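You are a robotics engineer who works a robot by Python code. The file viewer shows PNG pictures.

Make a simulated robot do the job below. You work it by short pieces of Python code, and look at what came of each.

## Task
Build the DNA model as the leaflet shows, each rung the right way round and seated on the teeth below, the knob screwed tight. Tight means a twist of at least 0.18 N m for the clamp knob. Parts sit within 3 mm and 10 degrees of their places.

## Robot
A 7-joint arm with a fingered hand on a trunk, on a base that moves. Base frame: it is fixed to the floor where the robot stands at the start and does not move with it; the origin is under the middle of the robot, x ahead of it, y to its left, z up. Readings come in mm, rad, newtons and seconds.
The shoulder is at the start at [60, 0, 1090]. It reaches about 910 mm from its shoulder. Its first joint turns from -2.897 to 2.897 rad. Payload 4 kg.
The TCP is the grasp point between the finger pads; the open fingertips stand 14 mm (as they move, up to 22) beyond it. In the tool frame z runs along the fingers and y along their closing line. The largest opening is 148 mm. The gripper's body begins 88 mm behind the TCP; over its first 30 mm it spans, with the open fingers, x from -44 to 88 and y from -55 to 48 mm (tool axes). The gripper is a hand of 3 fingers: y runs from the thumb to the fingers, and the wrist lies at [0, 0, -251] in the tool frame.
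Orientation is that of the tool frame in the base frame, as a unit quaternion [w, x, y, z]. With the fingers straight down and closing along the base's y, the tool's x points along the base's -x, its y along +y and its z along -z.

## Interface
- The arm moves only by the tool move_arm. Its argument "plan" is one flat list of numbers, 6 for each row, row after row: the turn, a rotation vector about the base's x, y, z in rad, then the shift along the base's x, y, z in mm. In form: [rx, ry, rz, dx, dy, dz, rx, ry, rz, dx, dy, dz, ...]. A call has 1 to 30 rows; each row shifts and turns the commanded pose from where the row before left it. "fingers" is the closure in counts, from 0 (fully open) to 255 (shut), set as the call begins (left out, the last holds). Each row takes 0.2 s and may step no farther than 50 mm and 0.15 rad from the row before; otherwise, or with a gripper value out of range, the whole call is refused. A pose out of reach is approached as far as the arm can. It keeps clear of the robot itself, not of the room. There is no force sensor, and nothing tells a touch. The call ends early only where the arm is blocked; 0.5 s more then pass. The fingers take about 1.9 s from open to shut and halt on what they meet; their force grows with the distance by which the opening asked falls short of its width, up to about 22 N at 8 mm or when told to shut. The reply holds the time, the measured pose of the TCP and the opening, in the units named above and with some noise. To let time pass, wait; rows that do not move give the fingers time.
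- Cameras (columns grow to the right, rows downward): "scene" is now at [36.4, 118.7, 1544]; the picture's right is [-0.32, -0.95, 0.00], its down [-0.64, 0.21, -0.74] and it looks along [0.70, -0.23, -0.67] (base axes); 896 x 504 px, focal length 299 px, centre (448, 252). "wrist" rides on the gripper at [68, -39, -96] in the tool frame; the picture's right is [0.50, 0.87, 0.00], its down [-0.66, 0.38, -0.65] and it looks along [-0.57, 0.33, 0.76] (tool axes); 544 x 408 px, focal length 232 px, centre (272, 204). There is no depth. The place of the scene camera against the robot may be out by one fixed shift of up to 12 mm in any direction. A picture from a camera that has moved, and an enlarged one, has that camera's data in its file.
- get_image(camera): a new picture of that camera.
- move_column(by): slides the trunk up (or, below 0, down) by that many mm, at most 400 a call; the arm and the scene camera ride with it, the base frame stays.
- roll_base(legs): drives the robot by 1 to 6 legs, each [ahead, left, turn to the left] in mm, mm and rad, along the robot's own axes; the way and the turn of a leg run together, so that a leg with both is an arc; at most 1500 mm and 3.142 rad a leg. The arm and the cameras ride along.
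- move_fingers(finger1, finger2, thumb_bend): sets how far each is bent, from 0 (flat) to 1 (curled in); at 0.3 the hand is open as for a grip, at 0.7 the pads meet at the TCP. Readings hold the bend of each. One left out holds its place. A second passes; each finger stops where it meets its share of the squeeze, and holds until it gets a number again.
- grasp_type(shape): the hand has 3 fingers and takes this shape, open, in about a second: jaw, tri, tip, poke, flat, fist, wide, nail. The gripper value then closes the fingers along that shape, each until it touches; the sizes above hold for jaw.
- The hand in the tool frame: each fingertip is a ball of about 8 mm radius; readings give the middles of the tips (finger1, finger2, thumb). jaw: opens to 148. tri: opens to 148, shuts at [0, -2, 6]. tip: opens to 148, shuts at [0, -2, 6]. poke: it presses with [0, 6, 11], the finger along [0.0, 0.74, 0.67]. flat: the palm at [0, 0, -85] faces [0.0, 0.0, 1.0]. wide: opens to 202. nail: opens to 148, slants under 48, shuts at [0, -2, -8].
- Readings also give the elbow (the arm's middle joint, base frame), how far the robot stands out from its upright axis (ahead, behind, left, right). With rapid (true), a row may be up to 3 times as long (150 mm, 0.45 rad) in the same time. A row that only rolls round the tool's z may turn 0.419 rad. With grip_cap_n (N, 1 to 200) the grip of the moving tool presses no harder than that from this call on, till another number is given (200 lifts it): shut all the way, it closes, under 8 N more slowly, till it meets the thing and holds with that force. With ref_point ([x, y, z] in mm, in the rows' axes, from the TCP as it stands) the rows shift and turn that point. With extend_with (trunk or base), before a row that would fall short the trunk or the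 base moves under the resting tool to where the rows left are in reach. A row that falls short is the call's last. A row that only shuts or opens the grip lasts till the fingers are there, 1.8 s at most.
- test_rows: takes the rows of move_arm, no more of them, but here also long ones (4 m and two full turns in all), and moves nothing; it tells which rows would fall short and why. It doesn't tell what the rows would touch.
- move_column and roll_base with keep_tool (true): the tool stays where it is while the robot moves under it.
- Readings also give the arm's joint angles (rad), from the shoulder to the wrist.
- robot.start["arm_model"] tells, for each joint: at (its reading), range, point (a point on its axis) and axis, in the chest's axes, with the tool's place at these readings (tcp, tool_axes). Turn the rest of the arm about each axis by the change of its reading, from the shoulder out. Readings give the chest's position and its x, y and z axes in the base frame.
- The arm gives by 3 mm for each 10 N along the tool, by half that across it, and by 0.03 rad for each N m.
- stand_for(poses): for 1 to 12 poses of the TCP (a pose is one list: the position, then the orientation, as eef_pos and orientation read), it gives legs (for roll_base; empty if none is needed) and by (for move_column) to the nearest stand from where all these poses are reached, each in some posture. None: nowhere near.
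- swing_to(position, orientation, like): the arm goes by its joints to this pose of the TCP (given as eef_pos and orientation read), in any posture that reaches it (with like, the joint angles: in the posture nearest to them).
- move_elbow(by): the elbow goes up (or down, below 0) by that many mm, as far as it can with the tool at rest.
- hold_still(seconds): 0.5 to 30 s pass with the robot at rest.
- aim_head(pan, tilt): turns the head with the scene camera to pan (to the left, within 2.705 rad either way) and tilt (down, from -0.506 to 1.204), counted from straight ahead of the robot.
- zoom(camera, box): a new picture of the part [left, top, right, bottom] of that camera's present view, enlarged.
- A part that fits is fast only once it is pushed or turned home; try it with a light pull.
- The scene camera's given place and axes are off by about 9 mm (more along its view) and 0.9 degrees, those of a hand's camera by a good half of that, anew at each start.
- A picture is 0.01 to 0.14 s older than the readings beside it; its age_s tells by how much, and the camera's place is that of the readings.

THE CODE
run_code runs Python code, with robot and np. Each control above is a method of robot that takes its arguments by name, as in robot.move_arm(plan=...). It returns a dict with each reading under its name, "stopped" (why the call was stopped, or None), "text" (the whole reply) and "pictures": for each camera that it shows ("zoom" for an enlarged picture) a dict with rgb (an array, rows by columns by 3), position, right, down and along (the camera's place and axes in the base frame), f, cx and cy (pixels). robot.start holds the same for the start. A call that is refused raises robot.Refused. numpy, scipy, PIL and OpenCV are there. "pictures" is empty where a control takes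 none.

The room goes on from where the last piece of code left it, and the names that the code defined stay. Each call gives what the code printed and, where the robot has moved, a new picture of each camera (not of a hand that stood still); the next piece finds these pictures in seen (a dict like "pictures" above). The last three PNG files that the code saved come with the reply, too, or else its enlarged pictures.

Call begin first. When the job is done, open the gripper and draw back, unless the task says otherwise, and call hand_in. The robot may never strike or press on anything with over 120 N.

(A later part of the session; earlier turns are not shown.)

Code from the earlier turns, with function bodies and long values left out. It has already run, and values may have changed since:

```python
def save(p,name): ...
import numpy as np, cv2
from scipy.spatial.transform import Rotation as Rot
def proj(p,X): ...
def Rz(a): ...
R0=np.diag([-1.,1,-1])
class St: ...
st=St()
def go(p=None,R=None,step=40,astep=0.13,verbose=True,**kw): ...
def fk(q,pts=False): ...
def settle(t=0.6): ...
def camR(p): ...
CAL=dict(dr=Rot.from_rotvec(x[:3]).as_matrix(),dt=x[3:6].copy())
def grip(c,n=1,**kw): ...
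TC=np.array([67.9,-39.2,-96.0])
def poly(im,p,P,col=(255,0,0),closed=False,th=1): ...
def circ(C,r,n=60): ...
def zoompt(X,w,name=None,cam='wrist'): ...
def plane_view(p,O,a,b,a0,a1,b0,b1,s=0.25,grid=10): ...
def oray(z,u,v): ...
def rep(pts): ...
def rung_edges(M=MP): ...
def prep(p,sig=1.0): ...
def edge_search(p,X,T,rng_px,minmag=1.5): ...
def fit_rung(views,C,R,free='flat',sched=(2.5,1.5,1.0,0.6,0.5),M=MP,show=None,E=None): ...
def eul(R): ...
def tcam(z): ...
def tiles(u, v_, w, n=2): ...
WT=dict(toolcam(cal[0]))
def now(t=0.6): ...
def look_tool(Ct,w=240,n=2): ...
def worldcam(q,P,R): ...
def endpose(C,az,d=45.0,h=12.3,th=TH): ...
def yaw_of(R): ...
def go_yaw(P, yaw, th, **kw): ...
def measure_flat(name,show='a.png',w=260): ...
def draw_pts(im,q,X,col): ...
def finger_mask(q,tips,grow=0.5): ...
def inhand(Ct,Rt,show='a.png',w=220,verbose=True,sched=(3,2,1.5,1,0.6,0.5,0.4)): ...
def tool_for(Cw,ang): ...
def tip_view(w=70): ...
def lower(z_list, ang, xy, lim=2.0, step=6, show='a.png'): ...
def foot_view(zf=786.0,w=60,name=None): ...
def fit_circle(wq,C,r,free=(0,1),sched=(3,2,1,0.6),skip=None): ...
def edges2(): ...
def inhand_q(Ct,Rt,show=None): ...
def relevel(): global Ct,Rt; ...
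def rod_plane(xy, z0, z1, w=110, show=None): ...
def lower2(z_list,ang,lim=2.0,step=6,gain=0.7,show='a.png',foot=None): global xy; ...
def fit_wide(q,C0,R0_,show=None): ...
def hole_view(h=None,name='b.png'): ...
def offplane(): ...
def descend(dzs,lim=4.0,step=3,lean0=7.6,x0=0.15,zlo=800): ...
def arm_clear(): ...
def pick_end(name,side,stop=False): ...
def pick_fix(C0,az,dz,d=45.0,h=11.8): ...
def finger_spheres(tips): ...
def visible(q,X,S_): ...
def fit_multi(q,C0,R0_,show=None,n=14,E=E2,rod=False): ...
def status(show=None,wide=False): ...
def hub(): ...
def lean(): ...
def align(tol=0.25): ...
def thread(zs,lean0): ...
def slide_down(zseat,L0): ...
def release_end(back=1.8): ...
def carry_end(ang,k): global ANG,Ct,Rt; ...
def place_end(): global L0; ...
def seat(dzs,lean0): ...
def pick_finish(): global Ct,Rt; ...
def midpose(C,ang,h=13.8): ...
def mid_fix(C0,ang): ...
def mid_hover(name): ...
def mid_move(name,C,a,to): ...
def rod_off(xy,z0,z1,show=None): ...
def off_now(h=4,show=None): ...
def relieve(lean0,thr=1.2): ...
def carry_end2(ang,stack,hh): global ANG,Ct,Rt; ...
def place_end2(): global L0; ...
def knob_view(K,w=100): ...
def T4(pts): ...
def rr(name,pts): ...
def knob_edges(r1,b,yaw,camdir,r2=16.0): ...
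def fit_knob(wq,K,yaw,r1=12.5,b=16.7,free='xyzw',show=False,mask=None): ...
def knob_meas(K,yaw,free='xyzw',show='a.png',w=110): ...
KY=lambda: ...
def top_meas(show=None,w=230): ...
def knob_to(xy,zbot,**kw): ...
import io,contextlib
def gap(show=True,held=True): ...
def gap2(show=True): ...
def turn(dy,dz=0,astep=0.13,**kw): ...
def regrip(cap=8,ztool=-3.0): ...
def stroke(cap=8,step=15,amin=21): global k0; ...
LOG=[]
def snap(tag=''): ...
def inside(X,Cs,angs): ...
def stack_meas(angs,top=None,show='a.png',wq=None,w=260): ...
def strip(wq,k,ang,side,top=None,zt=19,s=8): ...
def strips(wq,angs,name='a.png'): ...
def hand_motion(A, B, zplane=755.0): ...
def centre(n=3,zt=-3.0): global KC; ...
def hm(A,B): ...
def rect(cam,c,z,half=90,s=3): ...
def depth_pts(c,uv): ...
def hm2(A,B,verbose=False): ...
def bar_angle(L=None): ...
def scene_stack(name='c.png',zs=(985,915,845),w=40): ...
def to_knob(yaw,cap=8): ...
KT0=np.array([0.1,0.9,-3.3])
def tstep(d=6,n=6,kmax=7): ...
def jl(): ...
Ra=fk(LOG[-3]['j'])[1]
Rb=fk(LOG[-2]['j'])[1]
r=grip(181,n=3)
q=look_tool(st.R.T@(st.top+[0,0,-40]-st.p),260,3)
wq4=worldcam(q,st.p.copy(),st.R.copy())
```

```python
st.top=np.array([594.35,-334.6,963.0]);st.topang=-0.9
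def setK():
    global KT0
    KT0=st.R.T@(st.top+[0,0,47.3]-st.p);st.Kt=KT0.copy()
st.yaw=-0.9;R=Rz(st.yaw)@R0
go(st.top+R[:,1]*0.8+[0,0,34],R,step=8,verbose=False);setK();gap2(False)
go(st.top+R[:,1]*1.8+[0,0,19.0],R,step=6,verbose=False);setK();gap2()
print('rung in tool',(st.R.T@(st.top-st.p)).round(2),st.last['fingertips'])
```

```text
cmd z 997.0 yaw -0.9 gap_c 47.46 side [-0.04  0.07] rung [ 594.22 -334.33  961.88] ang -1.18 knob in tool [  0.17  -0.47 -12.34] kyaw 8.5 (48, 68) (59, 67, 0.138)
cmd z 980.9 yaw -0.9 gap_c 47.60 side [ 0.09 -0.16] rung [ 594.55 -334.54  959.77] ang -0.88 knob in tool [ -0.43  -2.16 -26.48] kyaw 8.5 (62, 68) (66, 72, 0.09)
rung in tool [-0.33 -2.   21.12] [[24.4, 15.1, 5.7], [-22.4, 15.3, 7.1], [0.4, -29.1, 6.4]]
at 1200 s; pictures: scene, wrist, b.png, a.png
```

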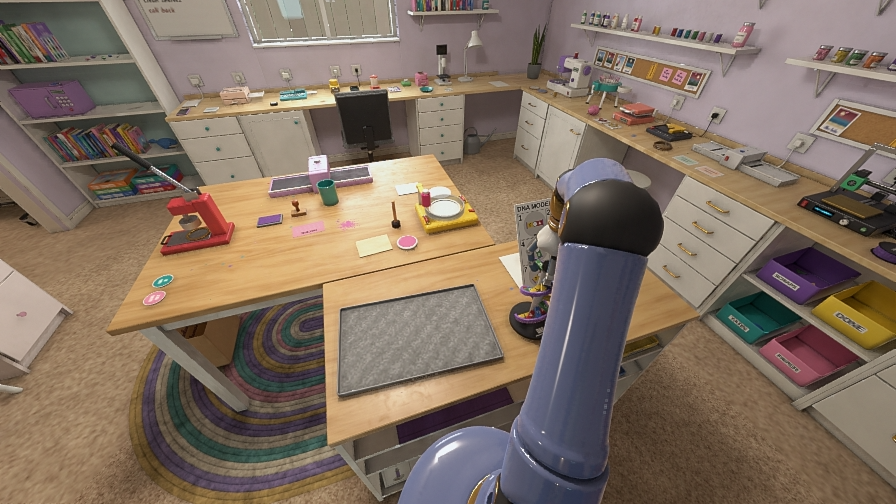

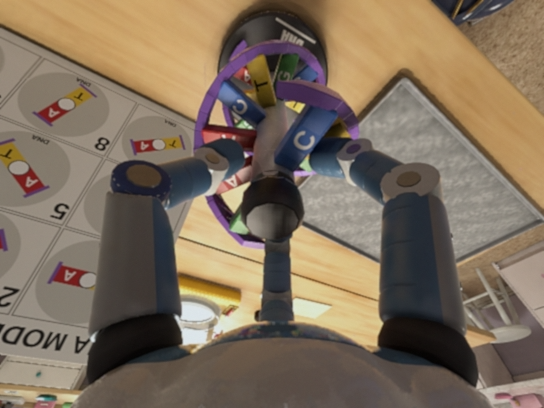

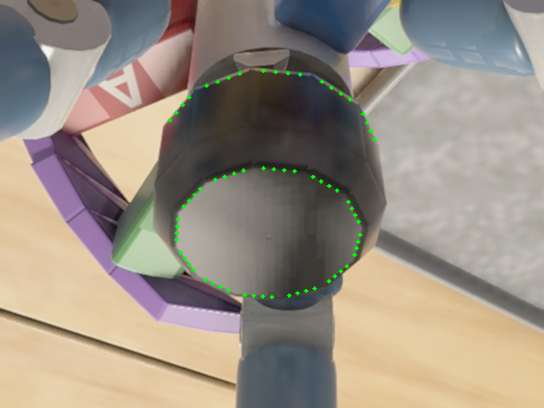

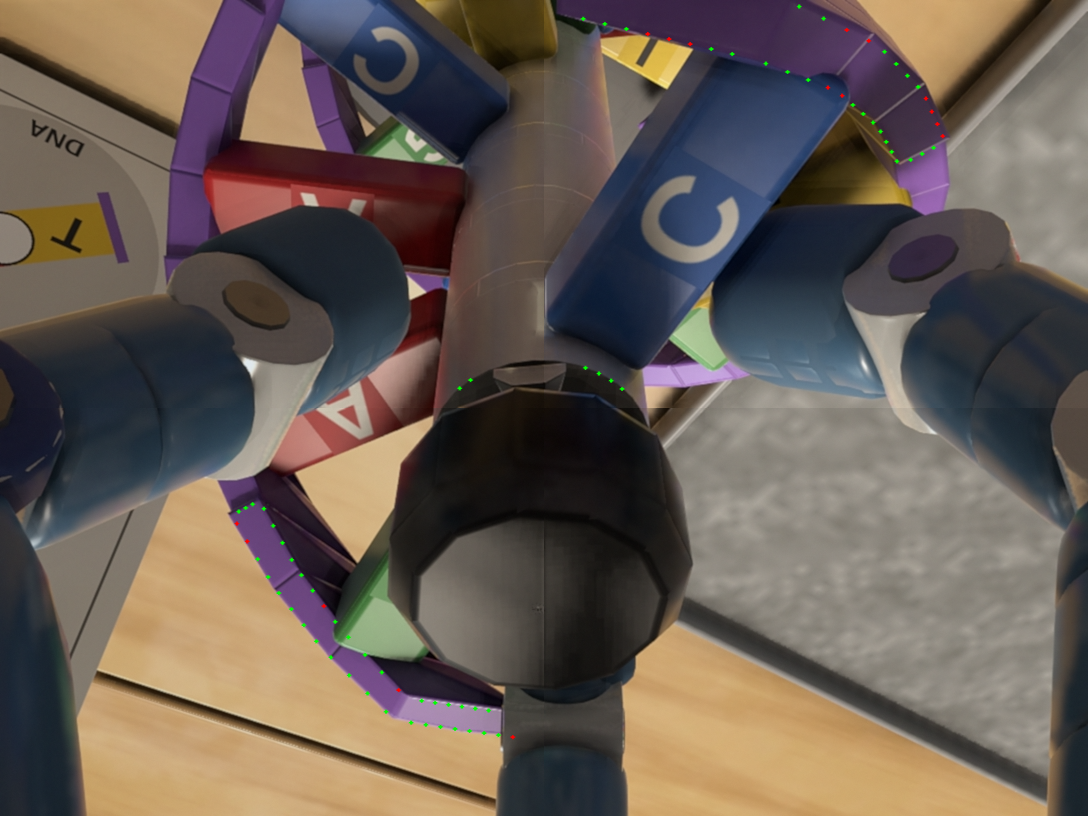

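```python
go(st.p+st.R@[-0.3,0.7,3.5],step=4,verbose=False);setK();gap2(False)
print('rung in tool',(st.R.T@(st.top-st.p)).round(2))
snap('open')
r=grip(255,n=4,grip_cap_n=18); r=settle(0.6); st.tips=np.array(r['fingertips'],float)
snap('gripped');hm2(LOG[-2],LOG[-1],True)
setK();gap2();print('rung in tool',(st.R.T@(st.top-st.p)).round(2),'knob abs %.1f'%((st.kyaw+st.yaw)%30),'lag',jl())
```

```text
cmd z 977.4 yaw -0.9 gap_c 43.80 side [-1.22  2.15] rung [ 594.87 -335.48  963.91] ang -0.42 knob in tool [  0.89  -1.51 -30.33] kyaw 15.9 (23, 32) (38, 44, 0.11)
rung in tool [-0.37 -3.64 13.48]
open -0.9 j [ 0.637  0.579  0.009  1.49   0.002  1.077 -2.185] tips [[24.4, 15.1, 5.7], [-25.5, 14.6, 6.4], [0.4, -29.1, 6.4]]
gripped -0.9 j [ 0.634  0.583  0.009  1.485  0.001  1.076 -2.18 ] tips [[14.8, 8.3, 4.3], [-10.9, 8.2, 5.7], [-0.3, -21.0, 4.1]]
yaw -0.9->-0.9 n 75 turn mrad [ -1.2  -12.59  -2.57] shift [-0.85  0.83  0.01] res 0.132
cmd z 977.4 yaw -0.9 gap_c 46.53 side [ 0.79 -1.45] rung [ 594.56 -332.82  961.13] ang -2.77 knob in tool [ -0.82  -2.42 -30.27] kyaw 9.1 (47, 58) (40, 46, 0.087)
rung in tool [-0.02 -0.98 16.25] knob abs 8.2 lag -1.9692947567000025
at 1208 s; pictures: scene, wrist, b.png, a.png
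```

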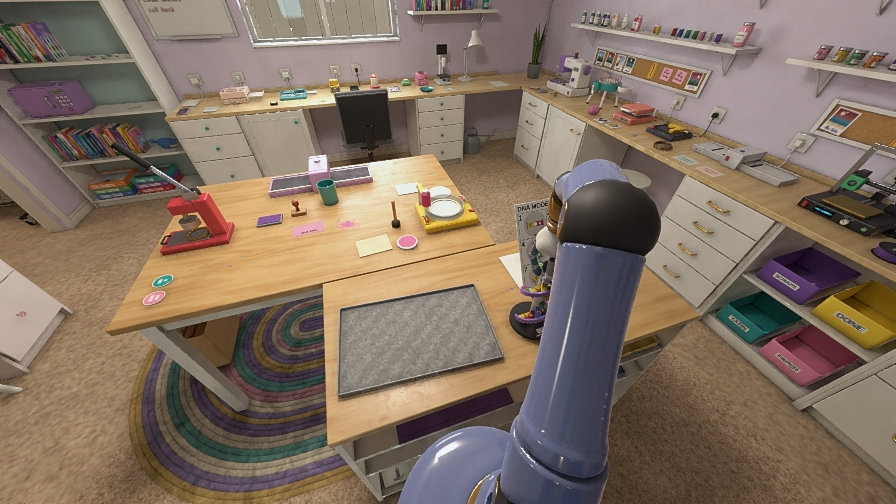

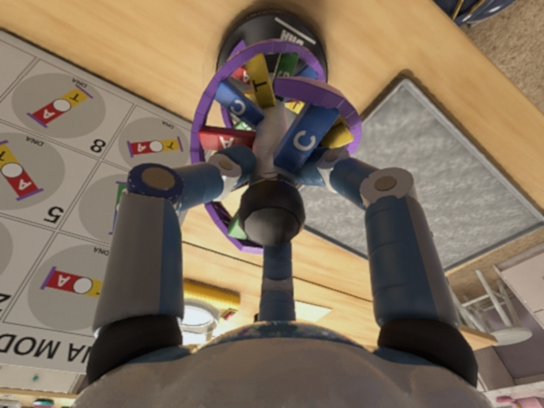

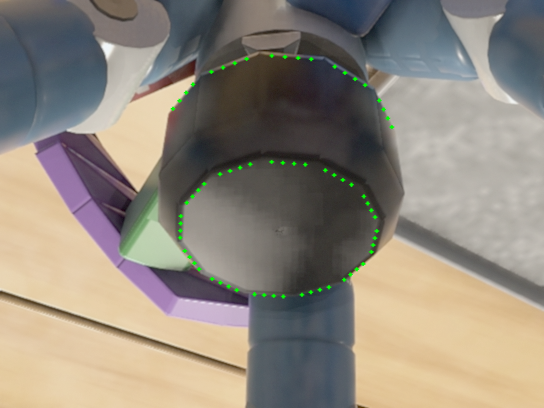

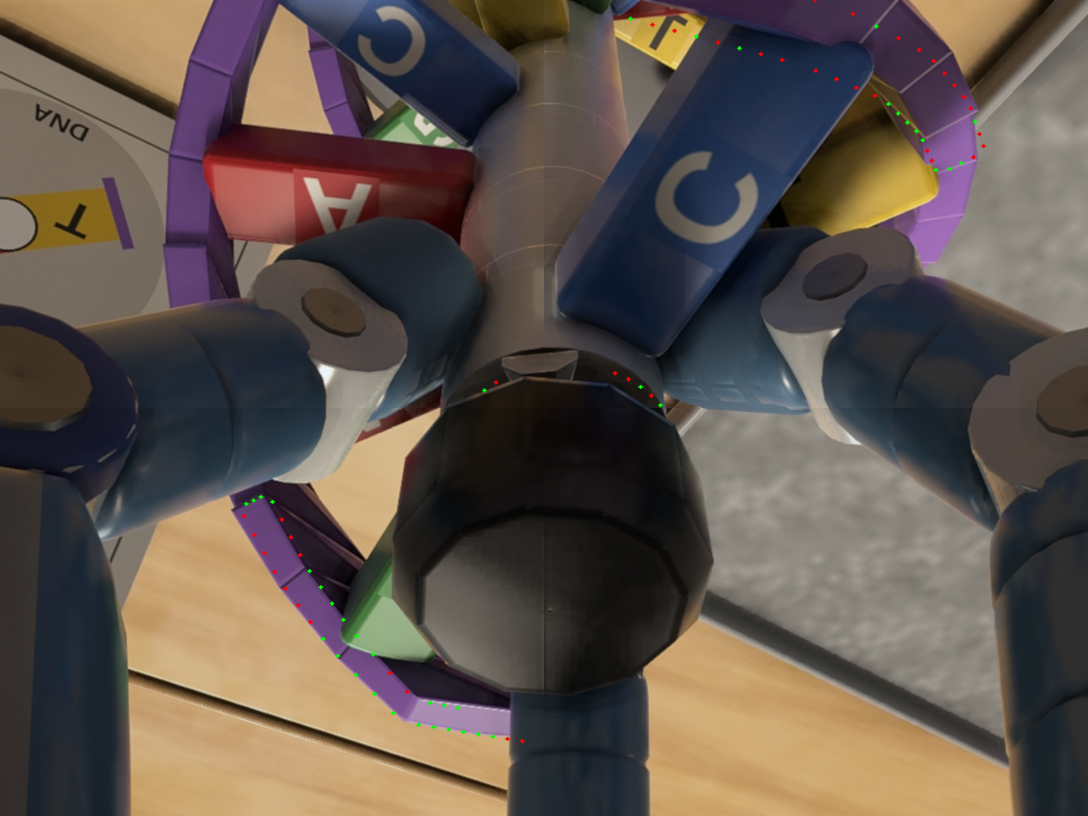

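```python
print('fk shift on grip',(fk(LOG[-1]['j'])[0]-fk(LOG[-2]['j'])[0]).round(2),(Rot.from_matrix(fk(LOG[-1]['j'])[1]@fk(LOG[-2]['j'])[1].T).as_rotvec()*1000).round(1))
RC=np.array([594.6,-334.5])
def turn2(dy,dz=0,astep=0.02,**kw):
    st.yaw+=dy;p=st.p.copy();p[:2]=RC+Rz(dy)[:2,:2]@(p[:2]-RC);p[2]+=dz
    return go(p,Rz(st.yaw)@R0,astep=astep,verbose=False,**kw)
def bar_angle(show=None):
    c0=st.top[:2]+Rz(5)[:2,:2]@[-62,0]
    uv=proj(WT,st.R.T@(np.r_[c0,772]-st.p));z=tiles(uv[0],uv[1],100,1);c=worldcam(tcam(z),st.p.copy(),st.R.copy())
    im=rect(c,c0,772,half=40,s=5);g=im.astype(float)
    if show: save({'rgb':im},show)
    for th in (100,120,140,85):
        w=(g.min(2)>th)&(g.max(2)-g.min(2)<0.3*g.max(2))
        w=cv2.morphologyEx(w.astype(np.uint8),cv2.MORPH_OPEN,np.ones((3,25),np.uint8))
        n,lab,stt,_=cv2.connectedComponentsWithStats(w)
        for i in range(1,n):
            if 180<stt[i,2]<270 and stt[i,4]<6000:
                y,x=np.nonzero(lab==i);m=(x>x.min()+20)&(x<x.max()-20);k=np.polyfit(x[m],y[m],1)
                if np.std(y-np.polyval(k,x))<6: return round(-np.degrees(np.arctan(k[0])),2)
def kmeas(show='b.png'):
    with contextlib.redirect_stdout(io.StringIO()):
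        f=knob_meas(st.p+st.R@KT0,st.KNOBYAW%30,w=150,show=show)
    return round(f['yaw']%30,1),f['q'],f['t'].round(1)
KT0=np.array([-0.8,-2.4,-30.3]);st.Kt=KT0.copy()
print('bar',bar_angle('d.png'),kmeas())
turn2(0,-2.0);snap('pressed');print('lag',jl());hm2(LOG[-2],LOG[-1],True)
turn2(4);snap();print('lag',jl(),'bar',bar_angle(),kmeas())
st.topang=st.yaw-1
q=look_tool(st.R.T@(st.top+[0,0,-20]-st.p),300,3);q.pop('mask');wq5=worldcam(q,st.p.copy(),st.R.copy());save(wq5,'c.png')
```

```text
fk shift on grip [ 1.91  0.15 -0.66] [-1.7 -0.4 -1.4]
Traceback (most recent call last):
  File "code139", line 24, in <module>
    print('bar',bar_angle('d.png'),kmeas())
                ~~~~~~~~~^^^^^^^^^
  File "code139", line 8, in bar_angle
    uv=proj(WT,st.R.T@(np.r_[c0,772]-st.p));z=tiles(uv[0],uv[1],100,1);c=worldcam(tcam(z),st.p.copy(),st.R.copy())
                                                                                  ~~~~^^^
  File "code29", line 4, in tcam
    q=toolcam(z); q.pop('_g',None); return q
  File "code14", line 8, in toolcam
    q=dict(p);R=RC@CAL['dr'];q['position']=TC+RC@CAL['dt'];q['right'],q['down'],q['along']=R[:,0],R[:,1],R[:,2];return q
                ~~^~~~~~~~~~
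ValueError: matmul: Input operand 1 has a mismatch in its core dimension 0, with gufunc signature (n?,k),(k,m?)->(n?,m?) (size 3 is different from 2)
at 1208 s; pictures: 5075_zoom.png
```

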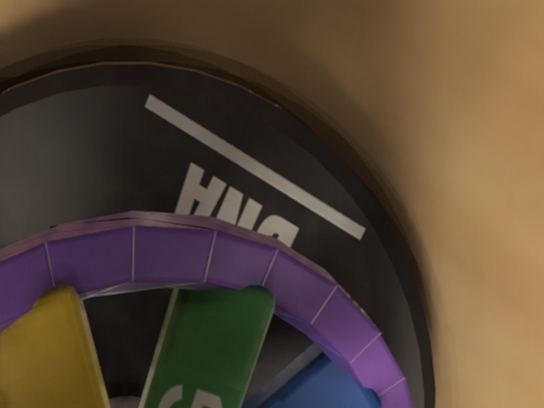

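```python
RC=camR(WT)@CAL['dr'].T;print(RC.round(3),np.allclose(TC+RC@CAL['dt'],WT['position']))
PIV=np.array([594.6,-334.5])
def turn2(dy,dz=0,astep=0.02,**kw):
    st.yaw+=dy;p=st.p.copy();p[:2]=PIV+Rz(dy)[:2,:2]@(p[:2]-PIV);p[2]+=dz
    return go(p,Rz(st.yaw)@R0,astep=astep,verbose=False,**kw)
print('bar',bar_angle('d.png'),kmeas())
turn2(0,-2.0);snap('pressed');print('lag',jl());hm2(LOG[-2],LOG[-1],True)
turn2(4);snap();print('lag',jl(),'bar',bar_angle(),kmeas())
st.topang=st.yaw-1
q=look_tool(st.R.T@(st.top+[0,0,-20]-st.p),300,3);q.pop('mask');wq5=worldcam(q,st.p.copy(),st.R.copy());save(wq5,'c.png')
```

```text
[[ 0.5   -0.655 -0.567]
 [ 0.866  0.378  0.327]
 [ 0.    -0.654  0.756]] True
bar 3.23 (np.float64(8.2), (54, 68), array([  2.4,  -4. , -32.9]))
pressed -0.9 j [ 0.632  0.583  0.009  1.487  0.     1.073 -2.178] tips [[14.6, 7.7, 4.6], [-10.8, 8.0, 5.5], [-0.3, -22.7, 4.8]]
lag -1.6553949283600233
yaw -0.9->-0.9 n 111 turn mrad [-1.84  1.7   0.77] shift [0.49 0.42 2.18] res 0.073
 3.1 j [ 0.641  0.578  0.023  1.494 -0.009  1.065 -2.232] tips [[14.6, 7.7, 4.6], [-13.0, 7.1, 5.9], [-0.3, -22.7, 4.8]]
lag -10.40774196911847 bar 3.63 (np.float64(8.4), (54, 64), array([  1.8,  -4.4, -32.8]))
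at 1213 s; pictures: scene, wrist, d.png, b.png, c.png
```

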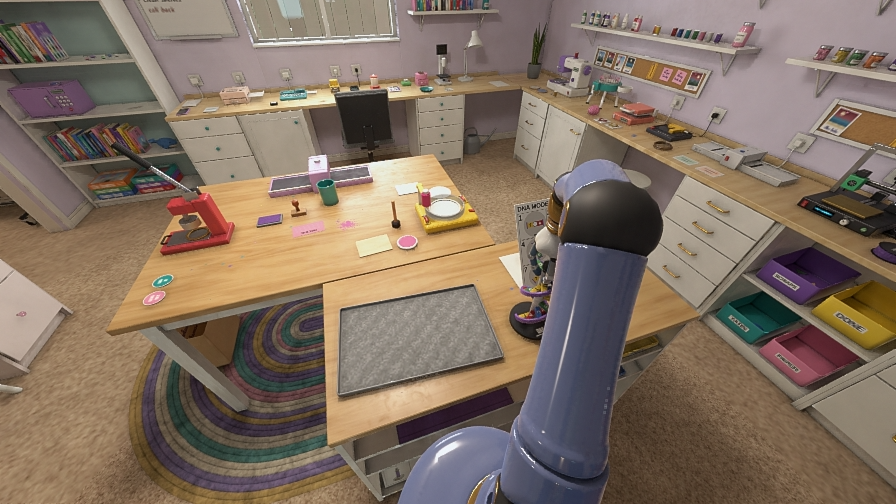

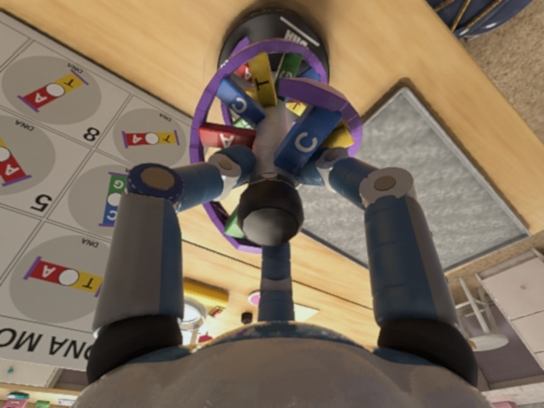

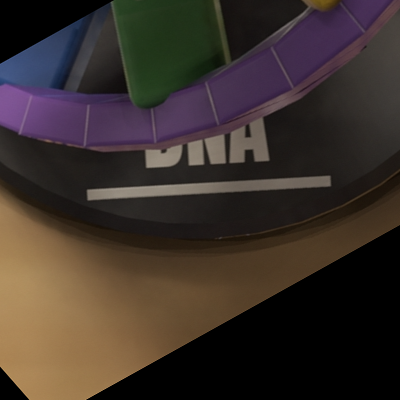

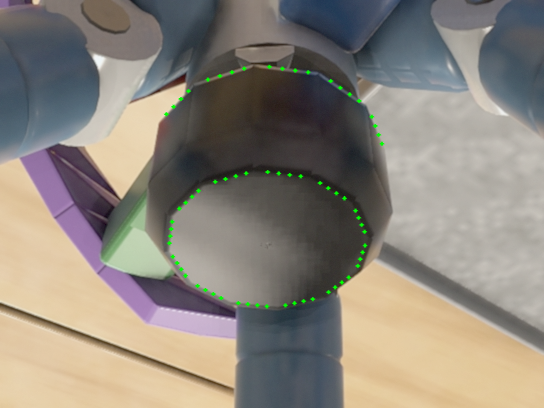

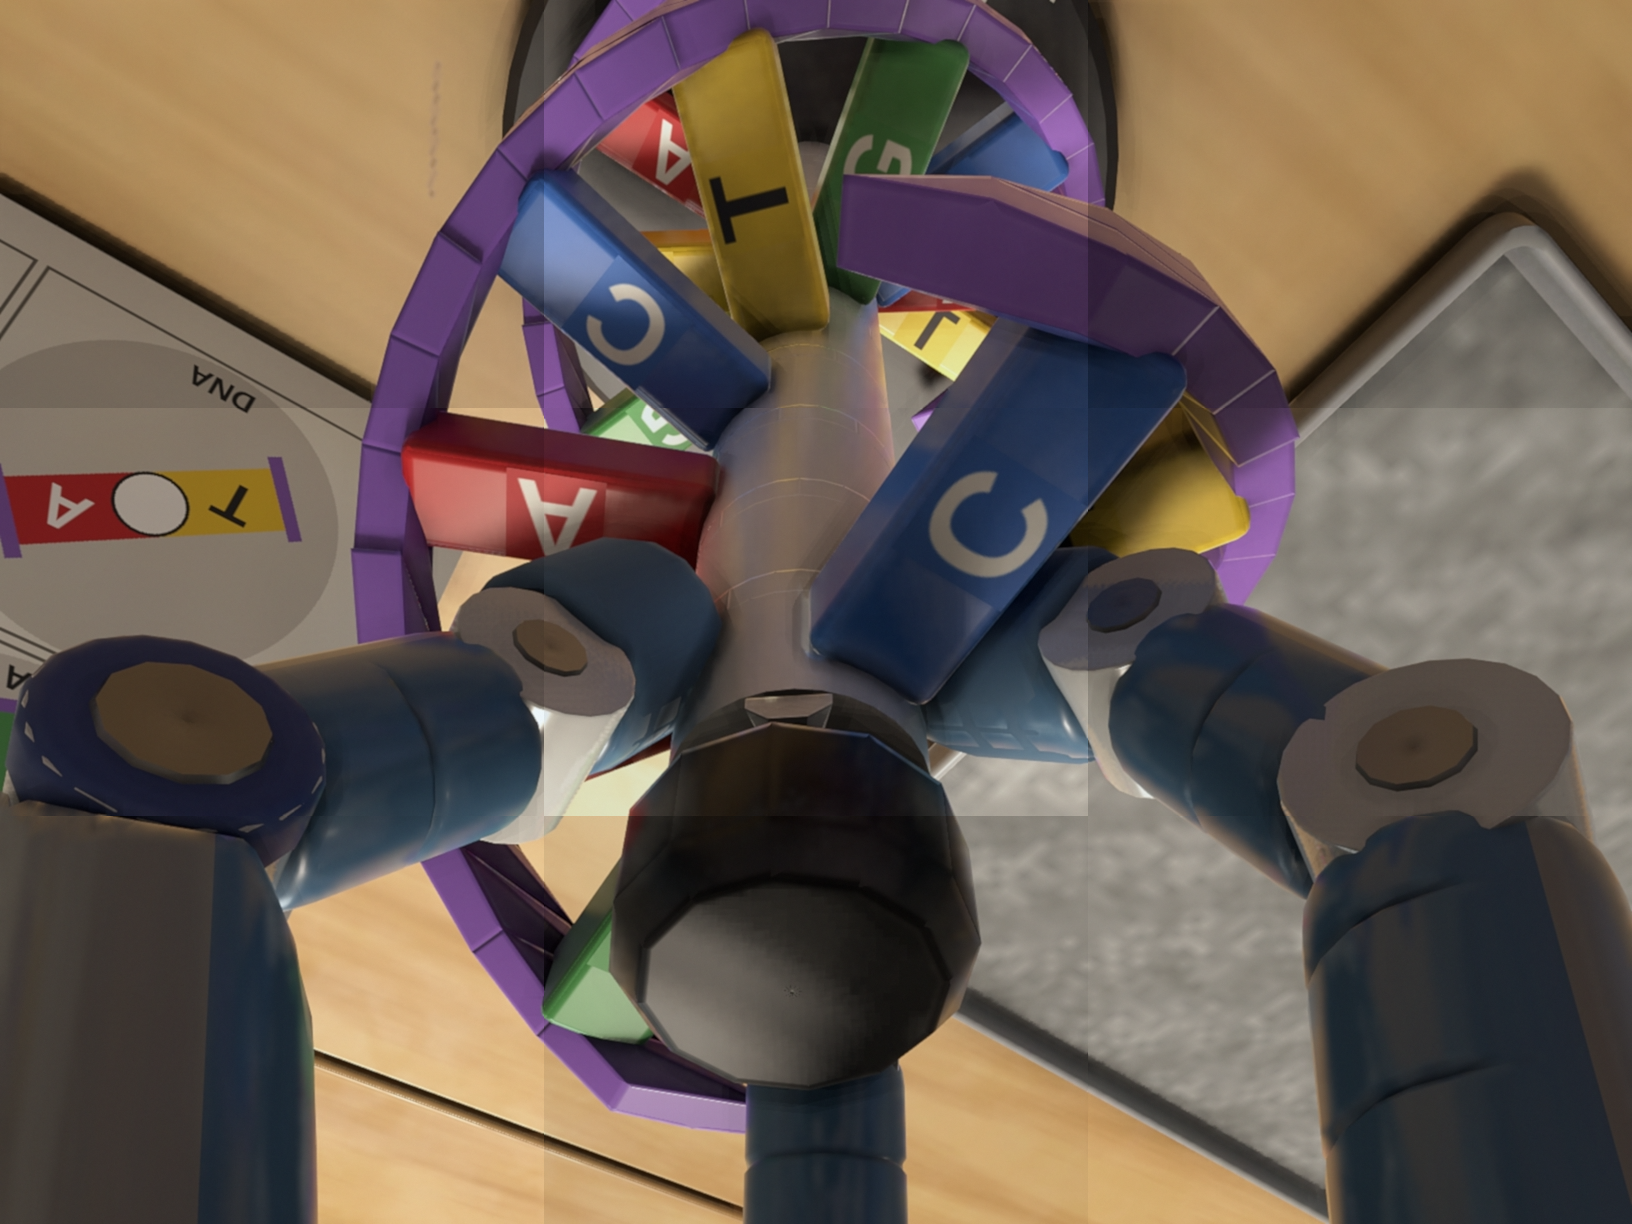

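```python
for i in range(3):
    turn2(4);snap();b=bar_angle();k=kmeas();print('yaw',st.yaw,'lag %.1f'%jl(),'bar',b,k)
    if (b is not None and b>7) or abs(k[0]-8.3)>4 or jl()<-22: break
q=look_tool(st.R.T@(st.top+[0,0,-40]-st.p),300,3);q.pop('mask');wq5=worldcam(q,st.p.copy(),st.R.copy());save(wq5,'c.png')
```

```text
7.1 j [ 0.651  0.581  0.038  1.491 -0.021  1.068 -2.295] tips [[14.6, 7.7, 4.6], [-13.0, 7.1, 5.9], [-0.3, -22.7, 4.8]]
yaw 7.1 lag -8.9 bar 3.55 (np.float64(13.1), (52, 65), array([  2.4,  -4.7, -33. ]))
at 1216 s; pictures: scene, wrist, b.png, c.png
```

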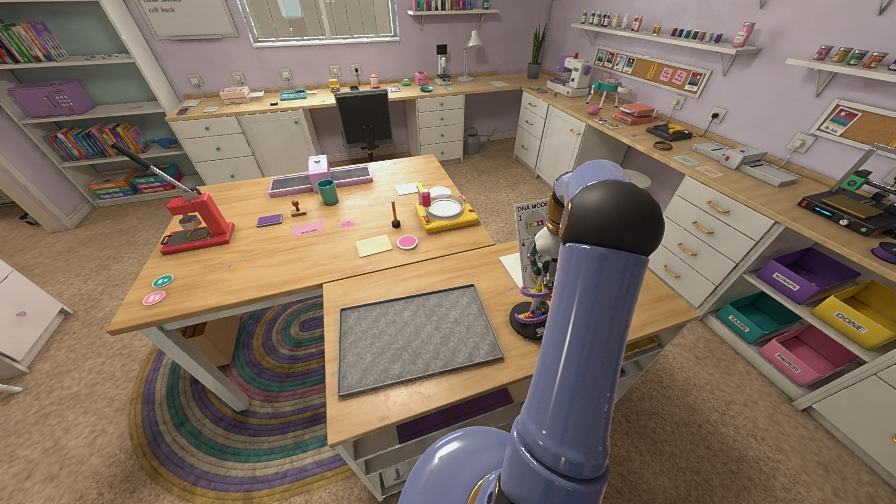

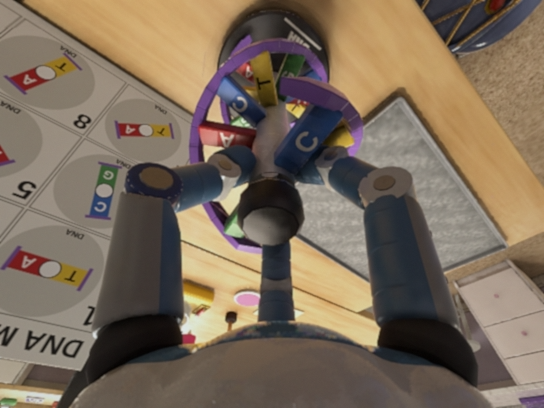

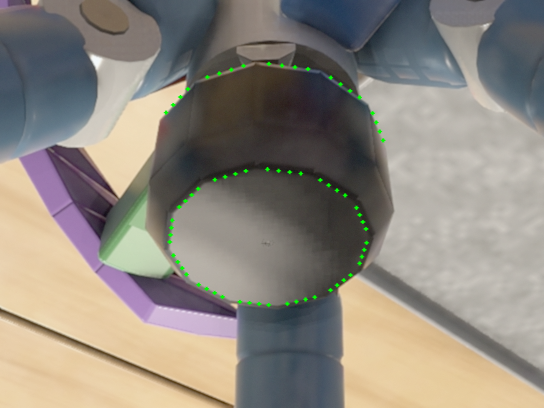

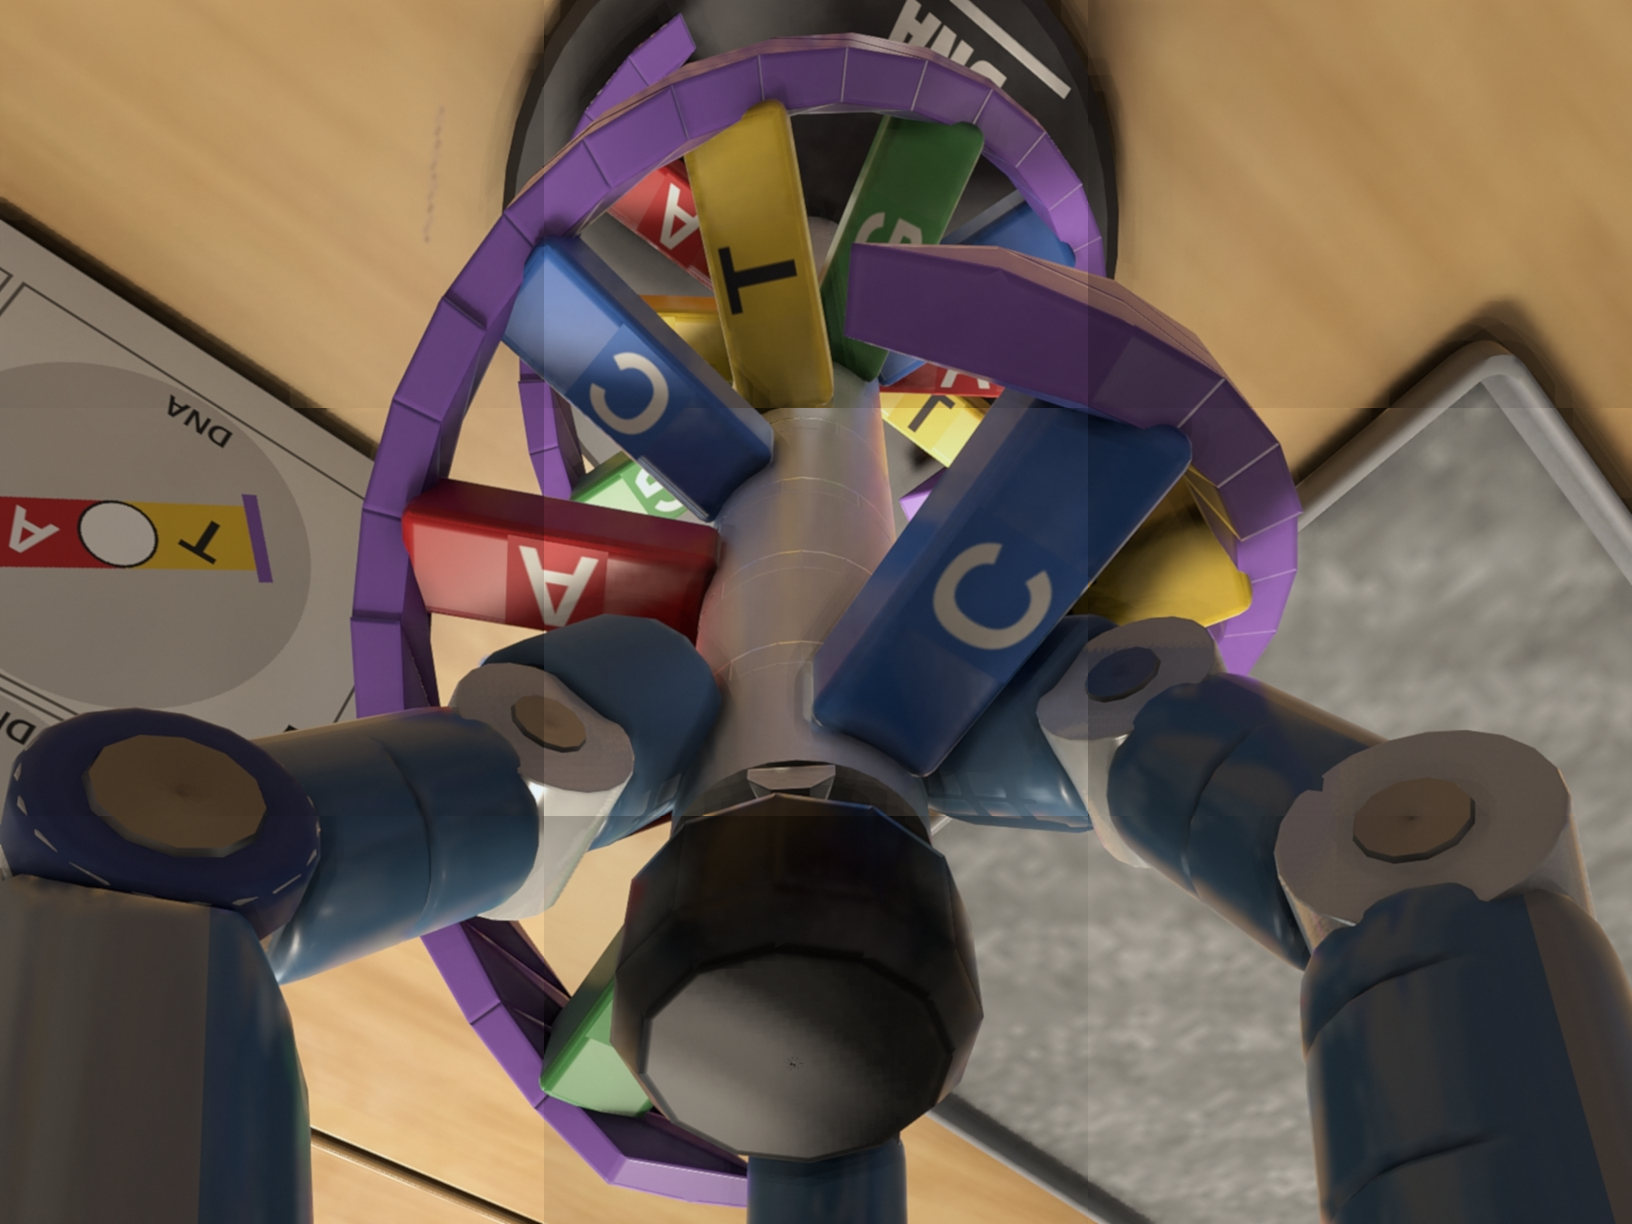

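```python
def kcrop():
    K=st.p+st.R@KT0;uv=proj(WT,KT0+[0,0,8]);z=tiles(uv[0],uv[1],91,1);return z['rgb'][20:380,110:440].copy()
KIM=[kcrop()]
snap('before');L0=LOG[-1]
for i in range(3):
    turn2(0,-1.6);snap();v=hm2(L0,LOG[-1],True);print('fk dz',(fk(LOG[-1]['j'])[0]-fk(L0['j'])[0]).round(2),'chest',st.last['chest position'])
    KIM.append(kcrop())
save({'rgb':np.hstack(KIM)},'a.png')
q=look_tool(st.R.T@(st.top+[0,0,-40]-st.p),300,3);q.pop('mask');wq5=worldcam(q,st.p.copy(),st.R.copy());save(wq5,'c.png')
```

```text
before 7.1 j [ 0.651  0.579  0.038  1.494 -0.021  1.066 -2.296] tips [[16.0, 7.1, 4.6], [-10.5, 7.5, 6.2], [-0.3, -22.7, 4.8]]
 7.1 j [ 0.649  0.581  0.038  1.492 -0.023  1.066 -2.295] tips [[16.0, 7.1, 4.6], [-10.5, 7.5, 6.2], [-0.2, -22.5, 4.8]]
yaw 7.1->7.1 n 96 turn mrad [-1.49 -4.66  0.02] shift [-0.92  0.39  1.22] res 0.184
fk dz [ 0.78  0.17 -0.43] chest [121.8, -28.8, 1089.7]
 7.1 j [ 0.649  0.579  0.038  1.496 -0.023  1.063 -2.295] tips [[16.0, 7.1, 4.6], [-10.5, 7.5, 6.2], [-0.2, -22.5, 4.8]]
yaw 7.1->7.1 n 100 turn mrad [-3.42  0.24  1.82] shift [0.31 0.3  2.72] res 0.14
fk dz [ 0.37  0.49 -0.6 ] chest [121.9, -28.8, 1089.6]
 7.1 j [ 0.651  0.58   0.039  1.496 -0.022  1.061 -2.297] tips [[16.0, 7.1, 4.6], [-10.5, 7.5, 6.2], [-0.2, -22.5, 4.8]]
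yaw 7.1->7.1 n 77 turn mrad [ 1.06 -4.8   3.79] shift [-0.55 -1.27  4.1 ] res 0.195
fk dz [ 0.58  0.05 -1.28] chest [121.7, -28.6, 1089.7]
at 1225 s; pictures: scene, wrist, a.png, c.png
```

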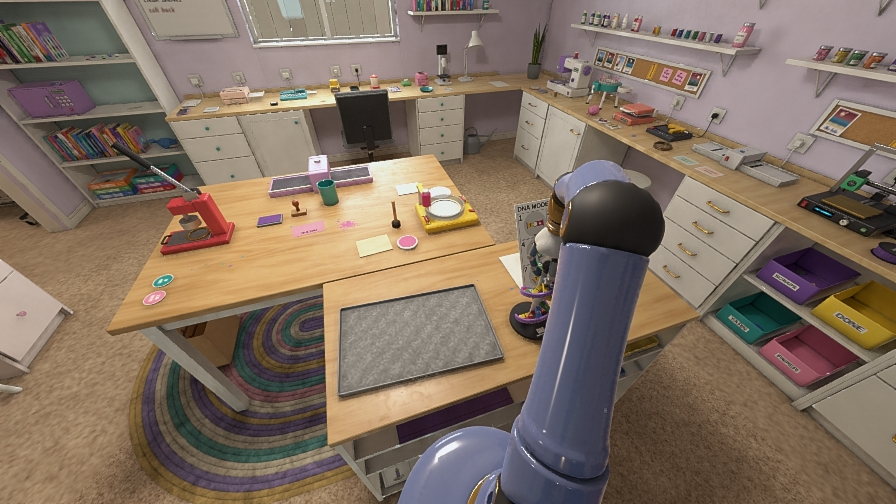

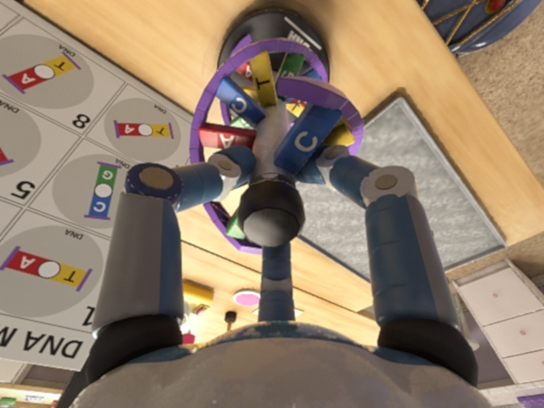

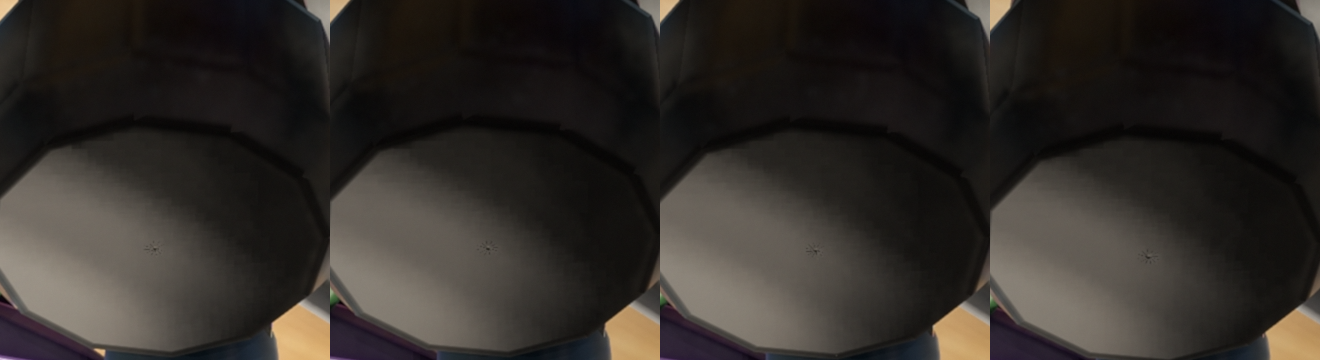

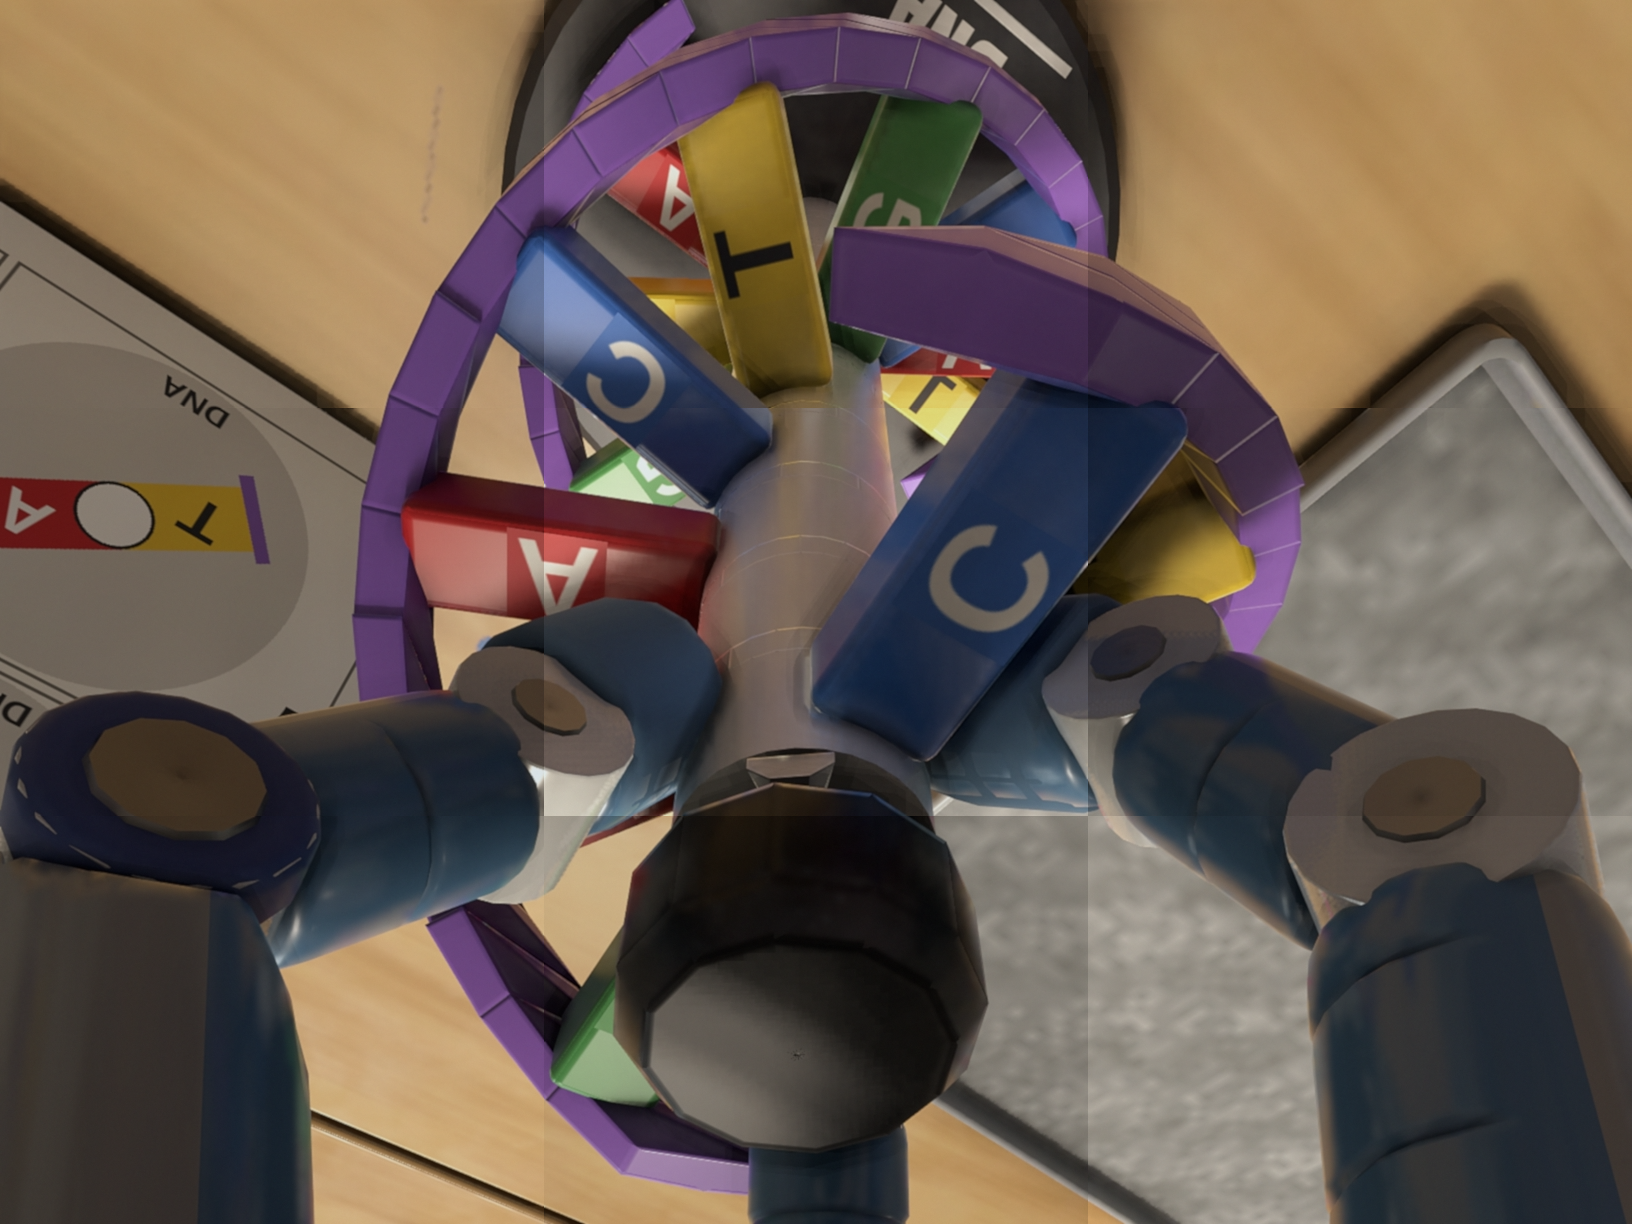

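```python
from scipy.ndimage import map_coordinates,gaussian_filter1d
def kyaw_fine(show=None):
    with contextlib.redirect_stdout(io.StringIO()):
        f=knob_meas(st.p+st.R@KT0,st.KNOBYAW%30,w=150,show=None)
    K=f['K'];uv=proj(WT,st.R.T@(K-st.p));c=worldcam(tcam(tiles(uv[0],uv[1],100,1)),st.p.copy(),st.R.copy())
    g=cv2.GaussianBlur(np.log(c['rgb'].astype(np.float32).mean(2)+8),(0,0),1.2)
    th=np.arange(0,360,1.5);rs=np.arange(10.3,14,0.04)
    P=K+np.stack([np.outer(np.cos(np.radians(th)),rs),np.outer(np.sin(np.radians(th)),rs),np.zeros((len(th),len(rs)))],-1)
    u=proj(c,P.reshape(-1,3))-0.5;prof=map_coordinates(g,[u[:,1],u[:,0]],order=1,mode='nearest').reshape(len(th),-1)
    d=abs(gaussian_filter1d(prof,2,axis=1,order=1));d/=np.maximum(d.max(1,keepdims=True),np.median(d.max(1))*0.5)
    co,si=np.cos(np.radians(th)),np.sin(np.radians(th));best=[]
    from scipy.optimize import minimize
    def score(x,ph):
        r=x[0]*np.cos(np.radians(15))/np.cos(np.radians((th-ph)%30-15))+x[1]*co+x[2]*si+x[3]*(co*co-si*si)+x[4]*2*co*si
        return map_coordinates(d,[np.arange(len(th)),(r-rs[0])/0.04],order=1,mode='constant').mean()
    for ph in np.arange(0,30,5.):
        for r0 in (11.9,12.4,12.9):
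            s=minimize(lambda y:-score(y[:5],y[5]*10),[r0,0,0,0,0,ph/10],method='Nelder-Mead',options=dict(initial_simplex=np.array([r0,0,0,0,0,ph/10])+np.r_[np.zeros((1,6)),np.eye(6)*0.2],xatol=0.005,fatol=1e-4))
            best.append((-s.fun,s.x))
    best.sort(key=lambda a:-a[0]);sc,x=best[0]
    if show:
        r=x[0]*np.cos(np.radians(15))/np.cos(np.radians((th-x[5]*10)%30-15))+x[1]*co+x[2]*si+x[3]*(co*co-si*si)+x[4]*2*co*si
        im=c['rgb'].copy()
        for q in proj(c,K+np.c_[r*co,r*si,0*r])[::2]: cv2.circle(im,tuple(np.round((q-0.5)*16).astype(int)),16,(0,255,0),-1,cv2.LINE_AA,4)
        save({'rgb':im},show)
    return round(float(x[5]*10%30),1),round(sc,2),round(float(f['yaw']%30),1)
print(kyaw_fine('a.png'),kyaw_fine())
turn2(4);snap();print('yaw',st.yaw,'lag %.1f'%jl(),'bar',bar_angle(),kyaw_fine('b.png'),kyaw_fine())
```

```text
(14.5, np.float64(0.8), 15.1) (14.6, np.float64(0.81), 14.8)
 11.1 j [ 0.662  0.585  0.056  1.491 -0.031  1.066 -2.355] tips [[15.9, 7.6, 5.6], [-11.1, 6.7, 5.9], [0.1, -21.1, 4.4]]
yaw 11.1 lag -9.9 bar 3.93 (15.8, np.float64(0.8), 15.8) (15.8, np.float64(0.81), 15.9)
at 1230 s; pictures: scene, wrist, a.png, b.png
```

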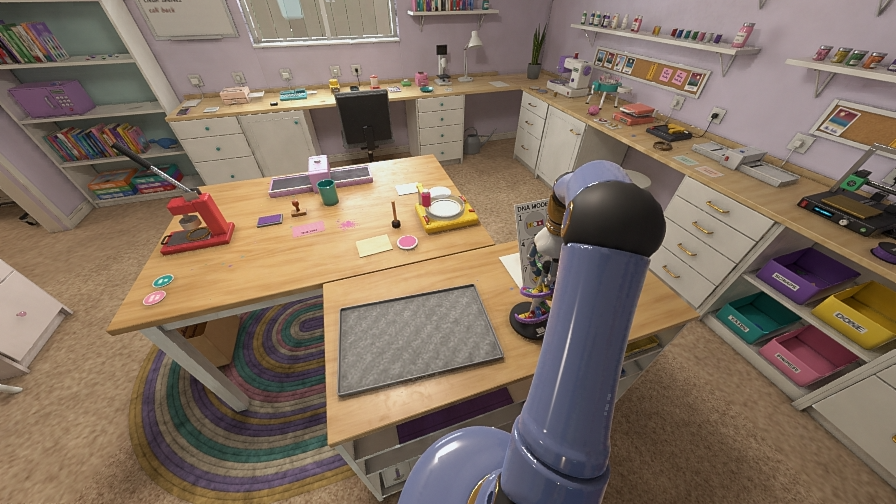

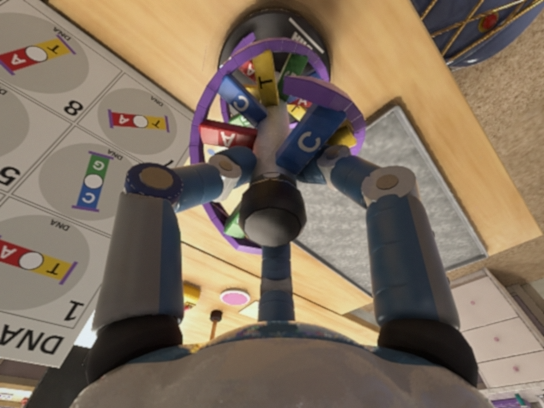

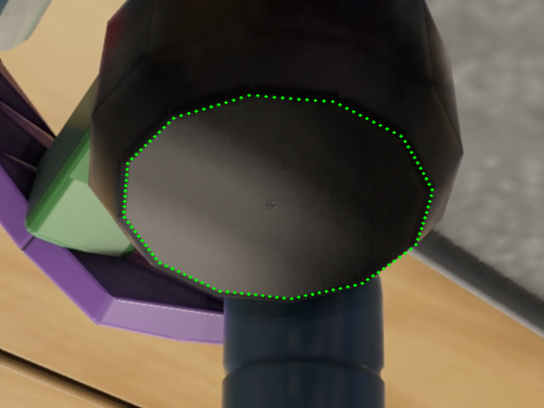

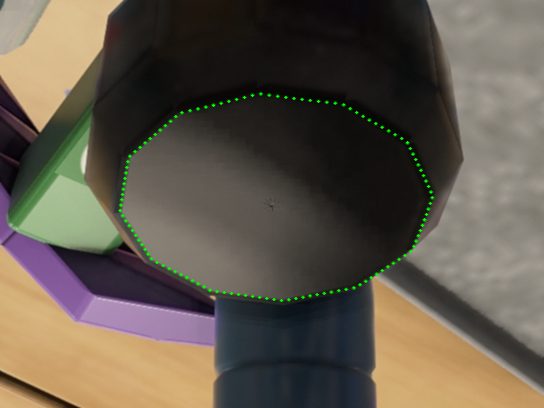

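```python
for i in range(3):
    turn2(4);snap();b=bar_angle();k=kyaw_fine('b.png');st.KNOBYAW=k[0];print('yaw',st.yaw,'lag %.1f'%jl(),'bar',b,k)
    if (b is not None and b>7) or jl()<-22: break
q=look_tool(st.R.T@(st.top+[0,0,-40]-st.p),300,3);q.pop('mask');wq5=worldcam(q,st.p.copy(),st.R.copy());save(wq5,'c.png')
```

```text
15.1 j [ 0.67   0.588  0.07   1.486 -0.044  1.072 -2.415] tips [[15.9, 7.6, 5.6], [-11.3, 6.1, 4.6], [0.1, -20.9, 4.3]]
yaw 15.1 lag -9.7 bar None (18.8, np.float64(0.78), 18.6)
 19.1 j [ 0.682  0.585  0.087  1.491 -0.055  1.068 -2.481] tips [[15.9, 7.6, 5.6], [-11.4, 6.2, 4.1], [0.1, -20.9, 4.3]]
yaw 19.1 lag -5.9 bar None (22.9, np.float64(0.76), 21.9)
 23.1 j [ 0.698  0.586  0.105  1.491 -0.059  1.066 -2.545] tips [[15.9, 7.6, 5.6], [-11.8, 6.0, 5.8], [0.1, -20.9, 4.3]]
yaw 23.1 lag -10.7 bar 3.99 (25.8, np.float64(0.77), 24.8)
at 1240 s; pictures: scene, wrist, b.png, c.png
```

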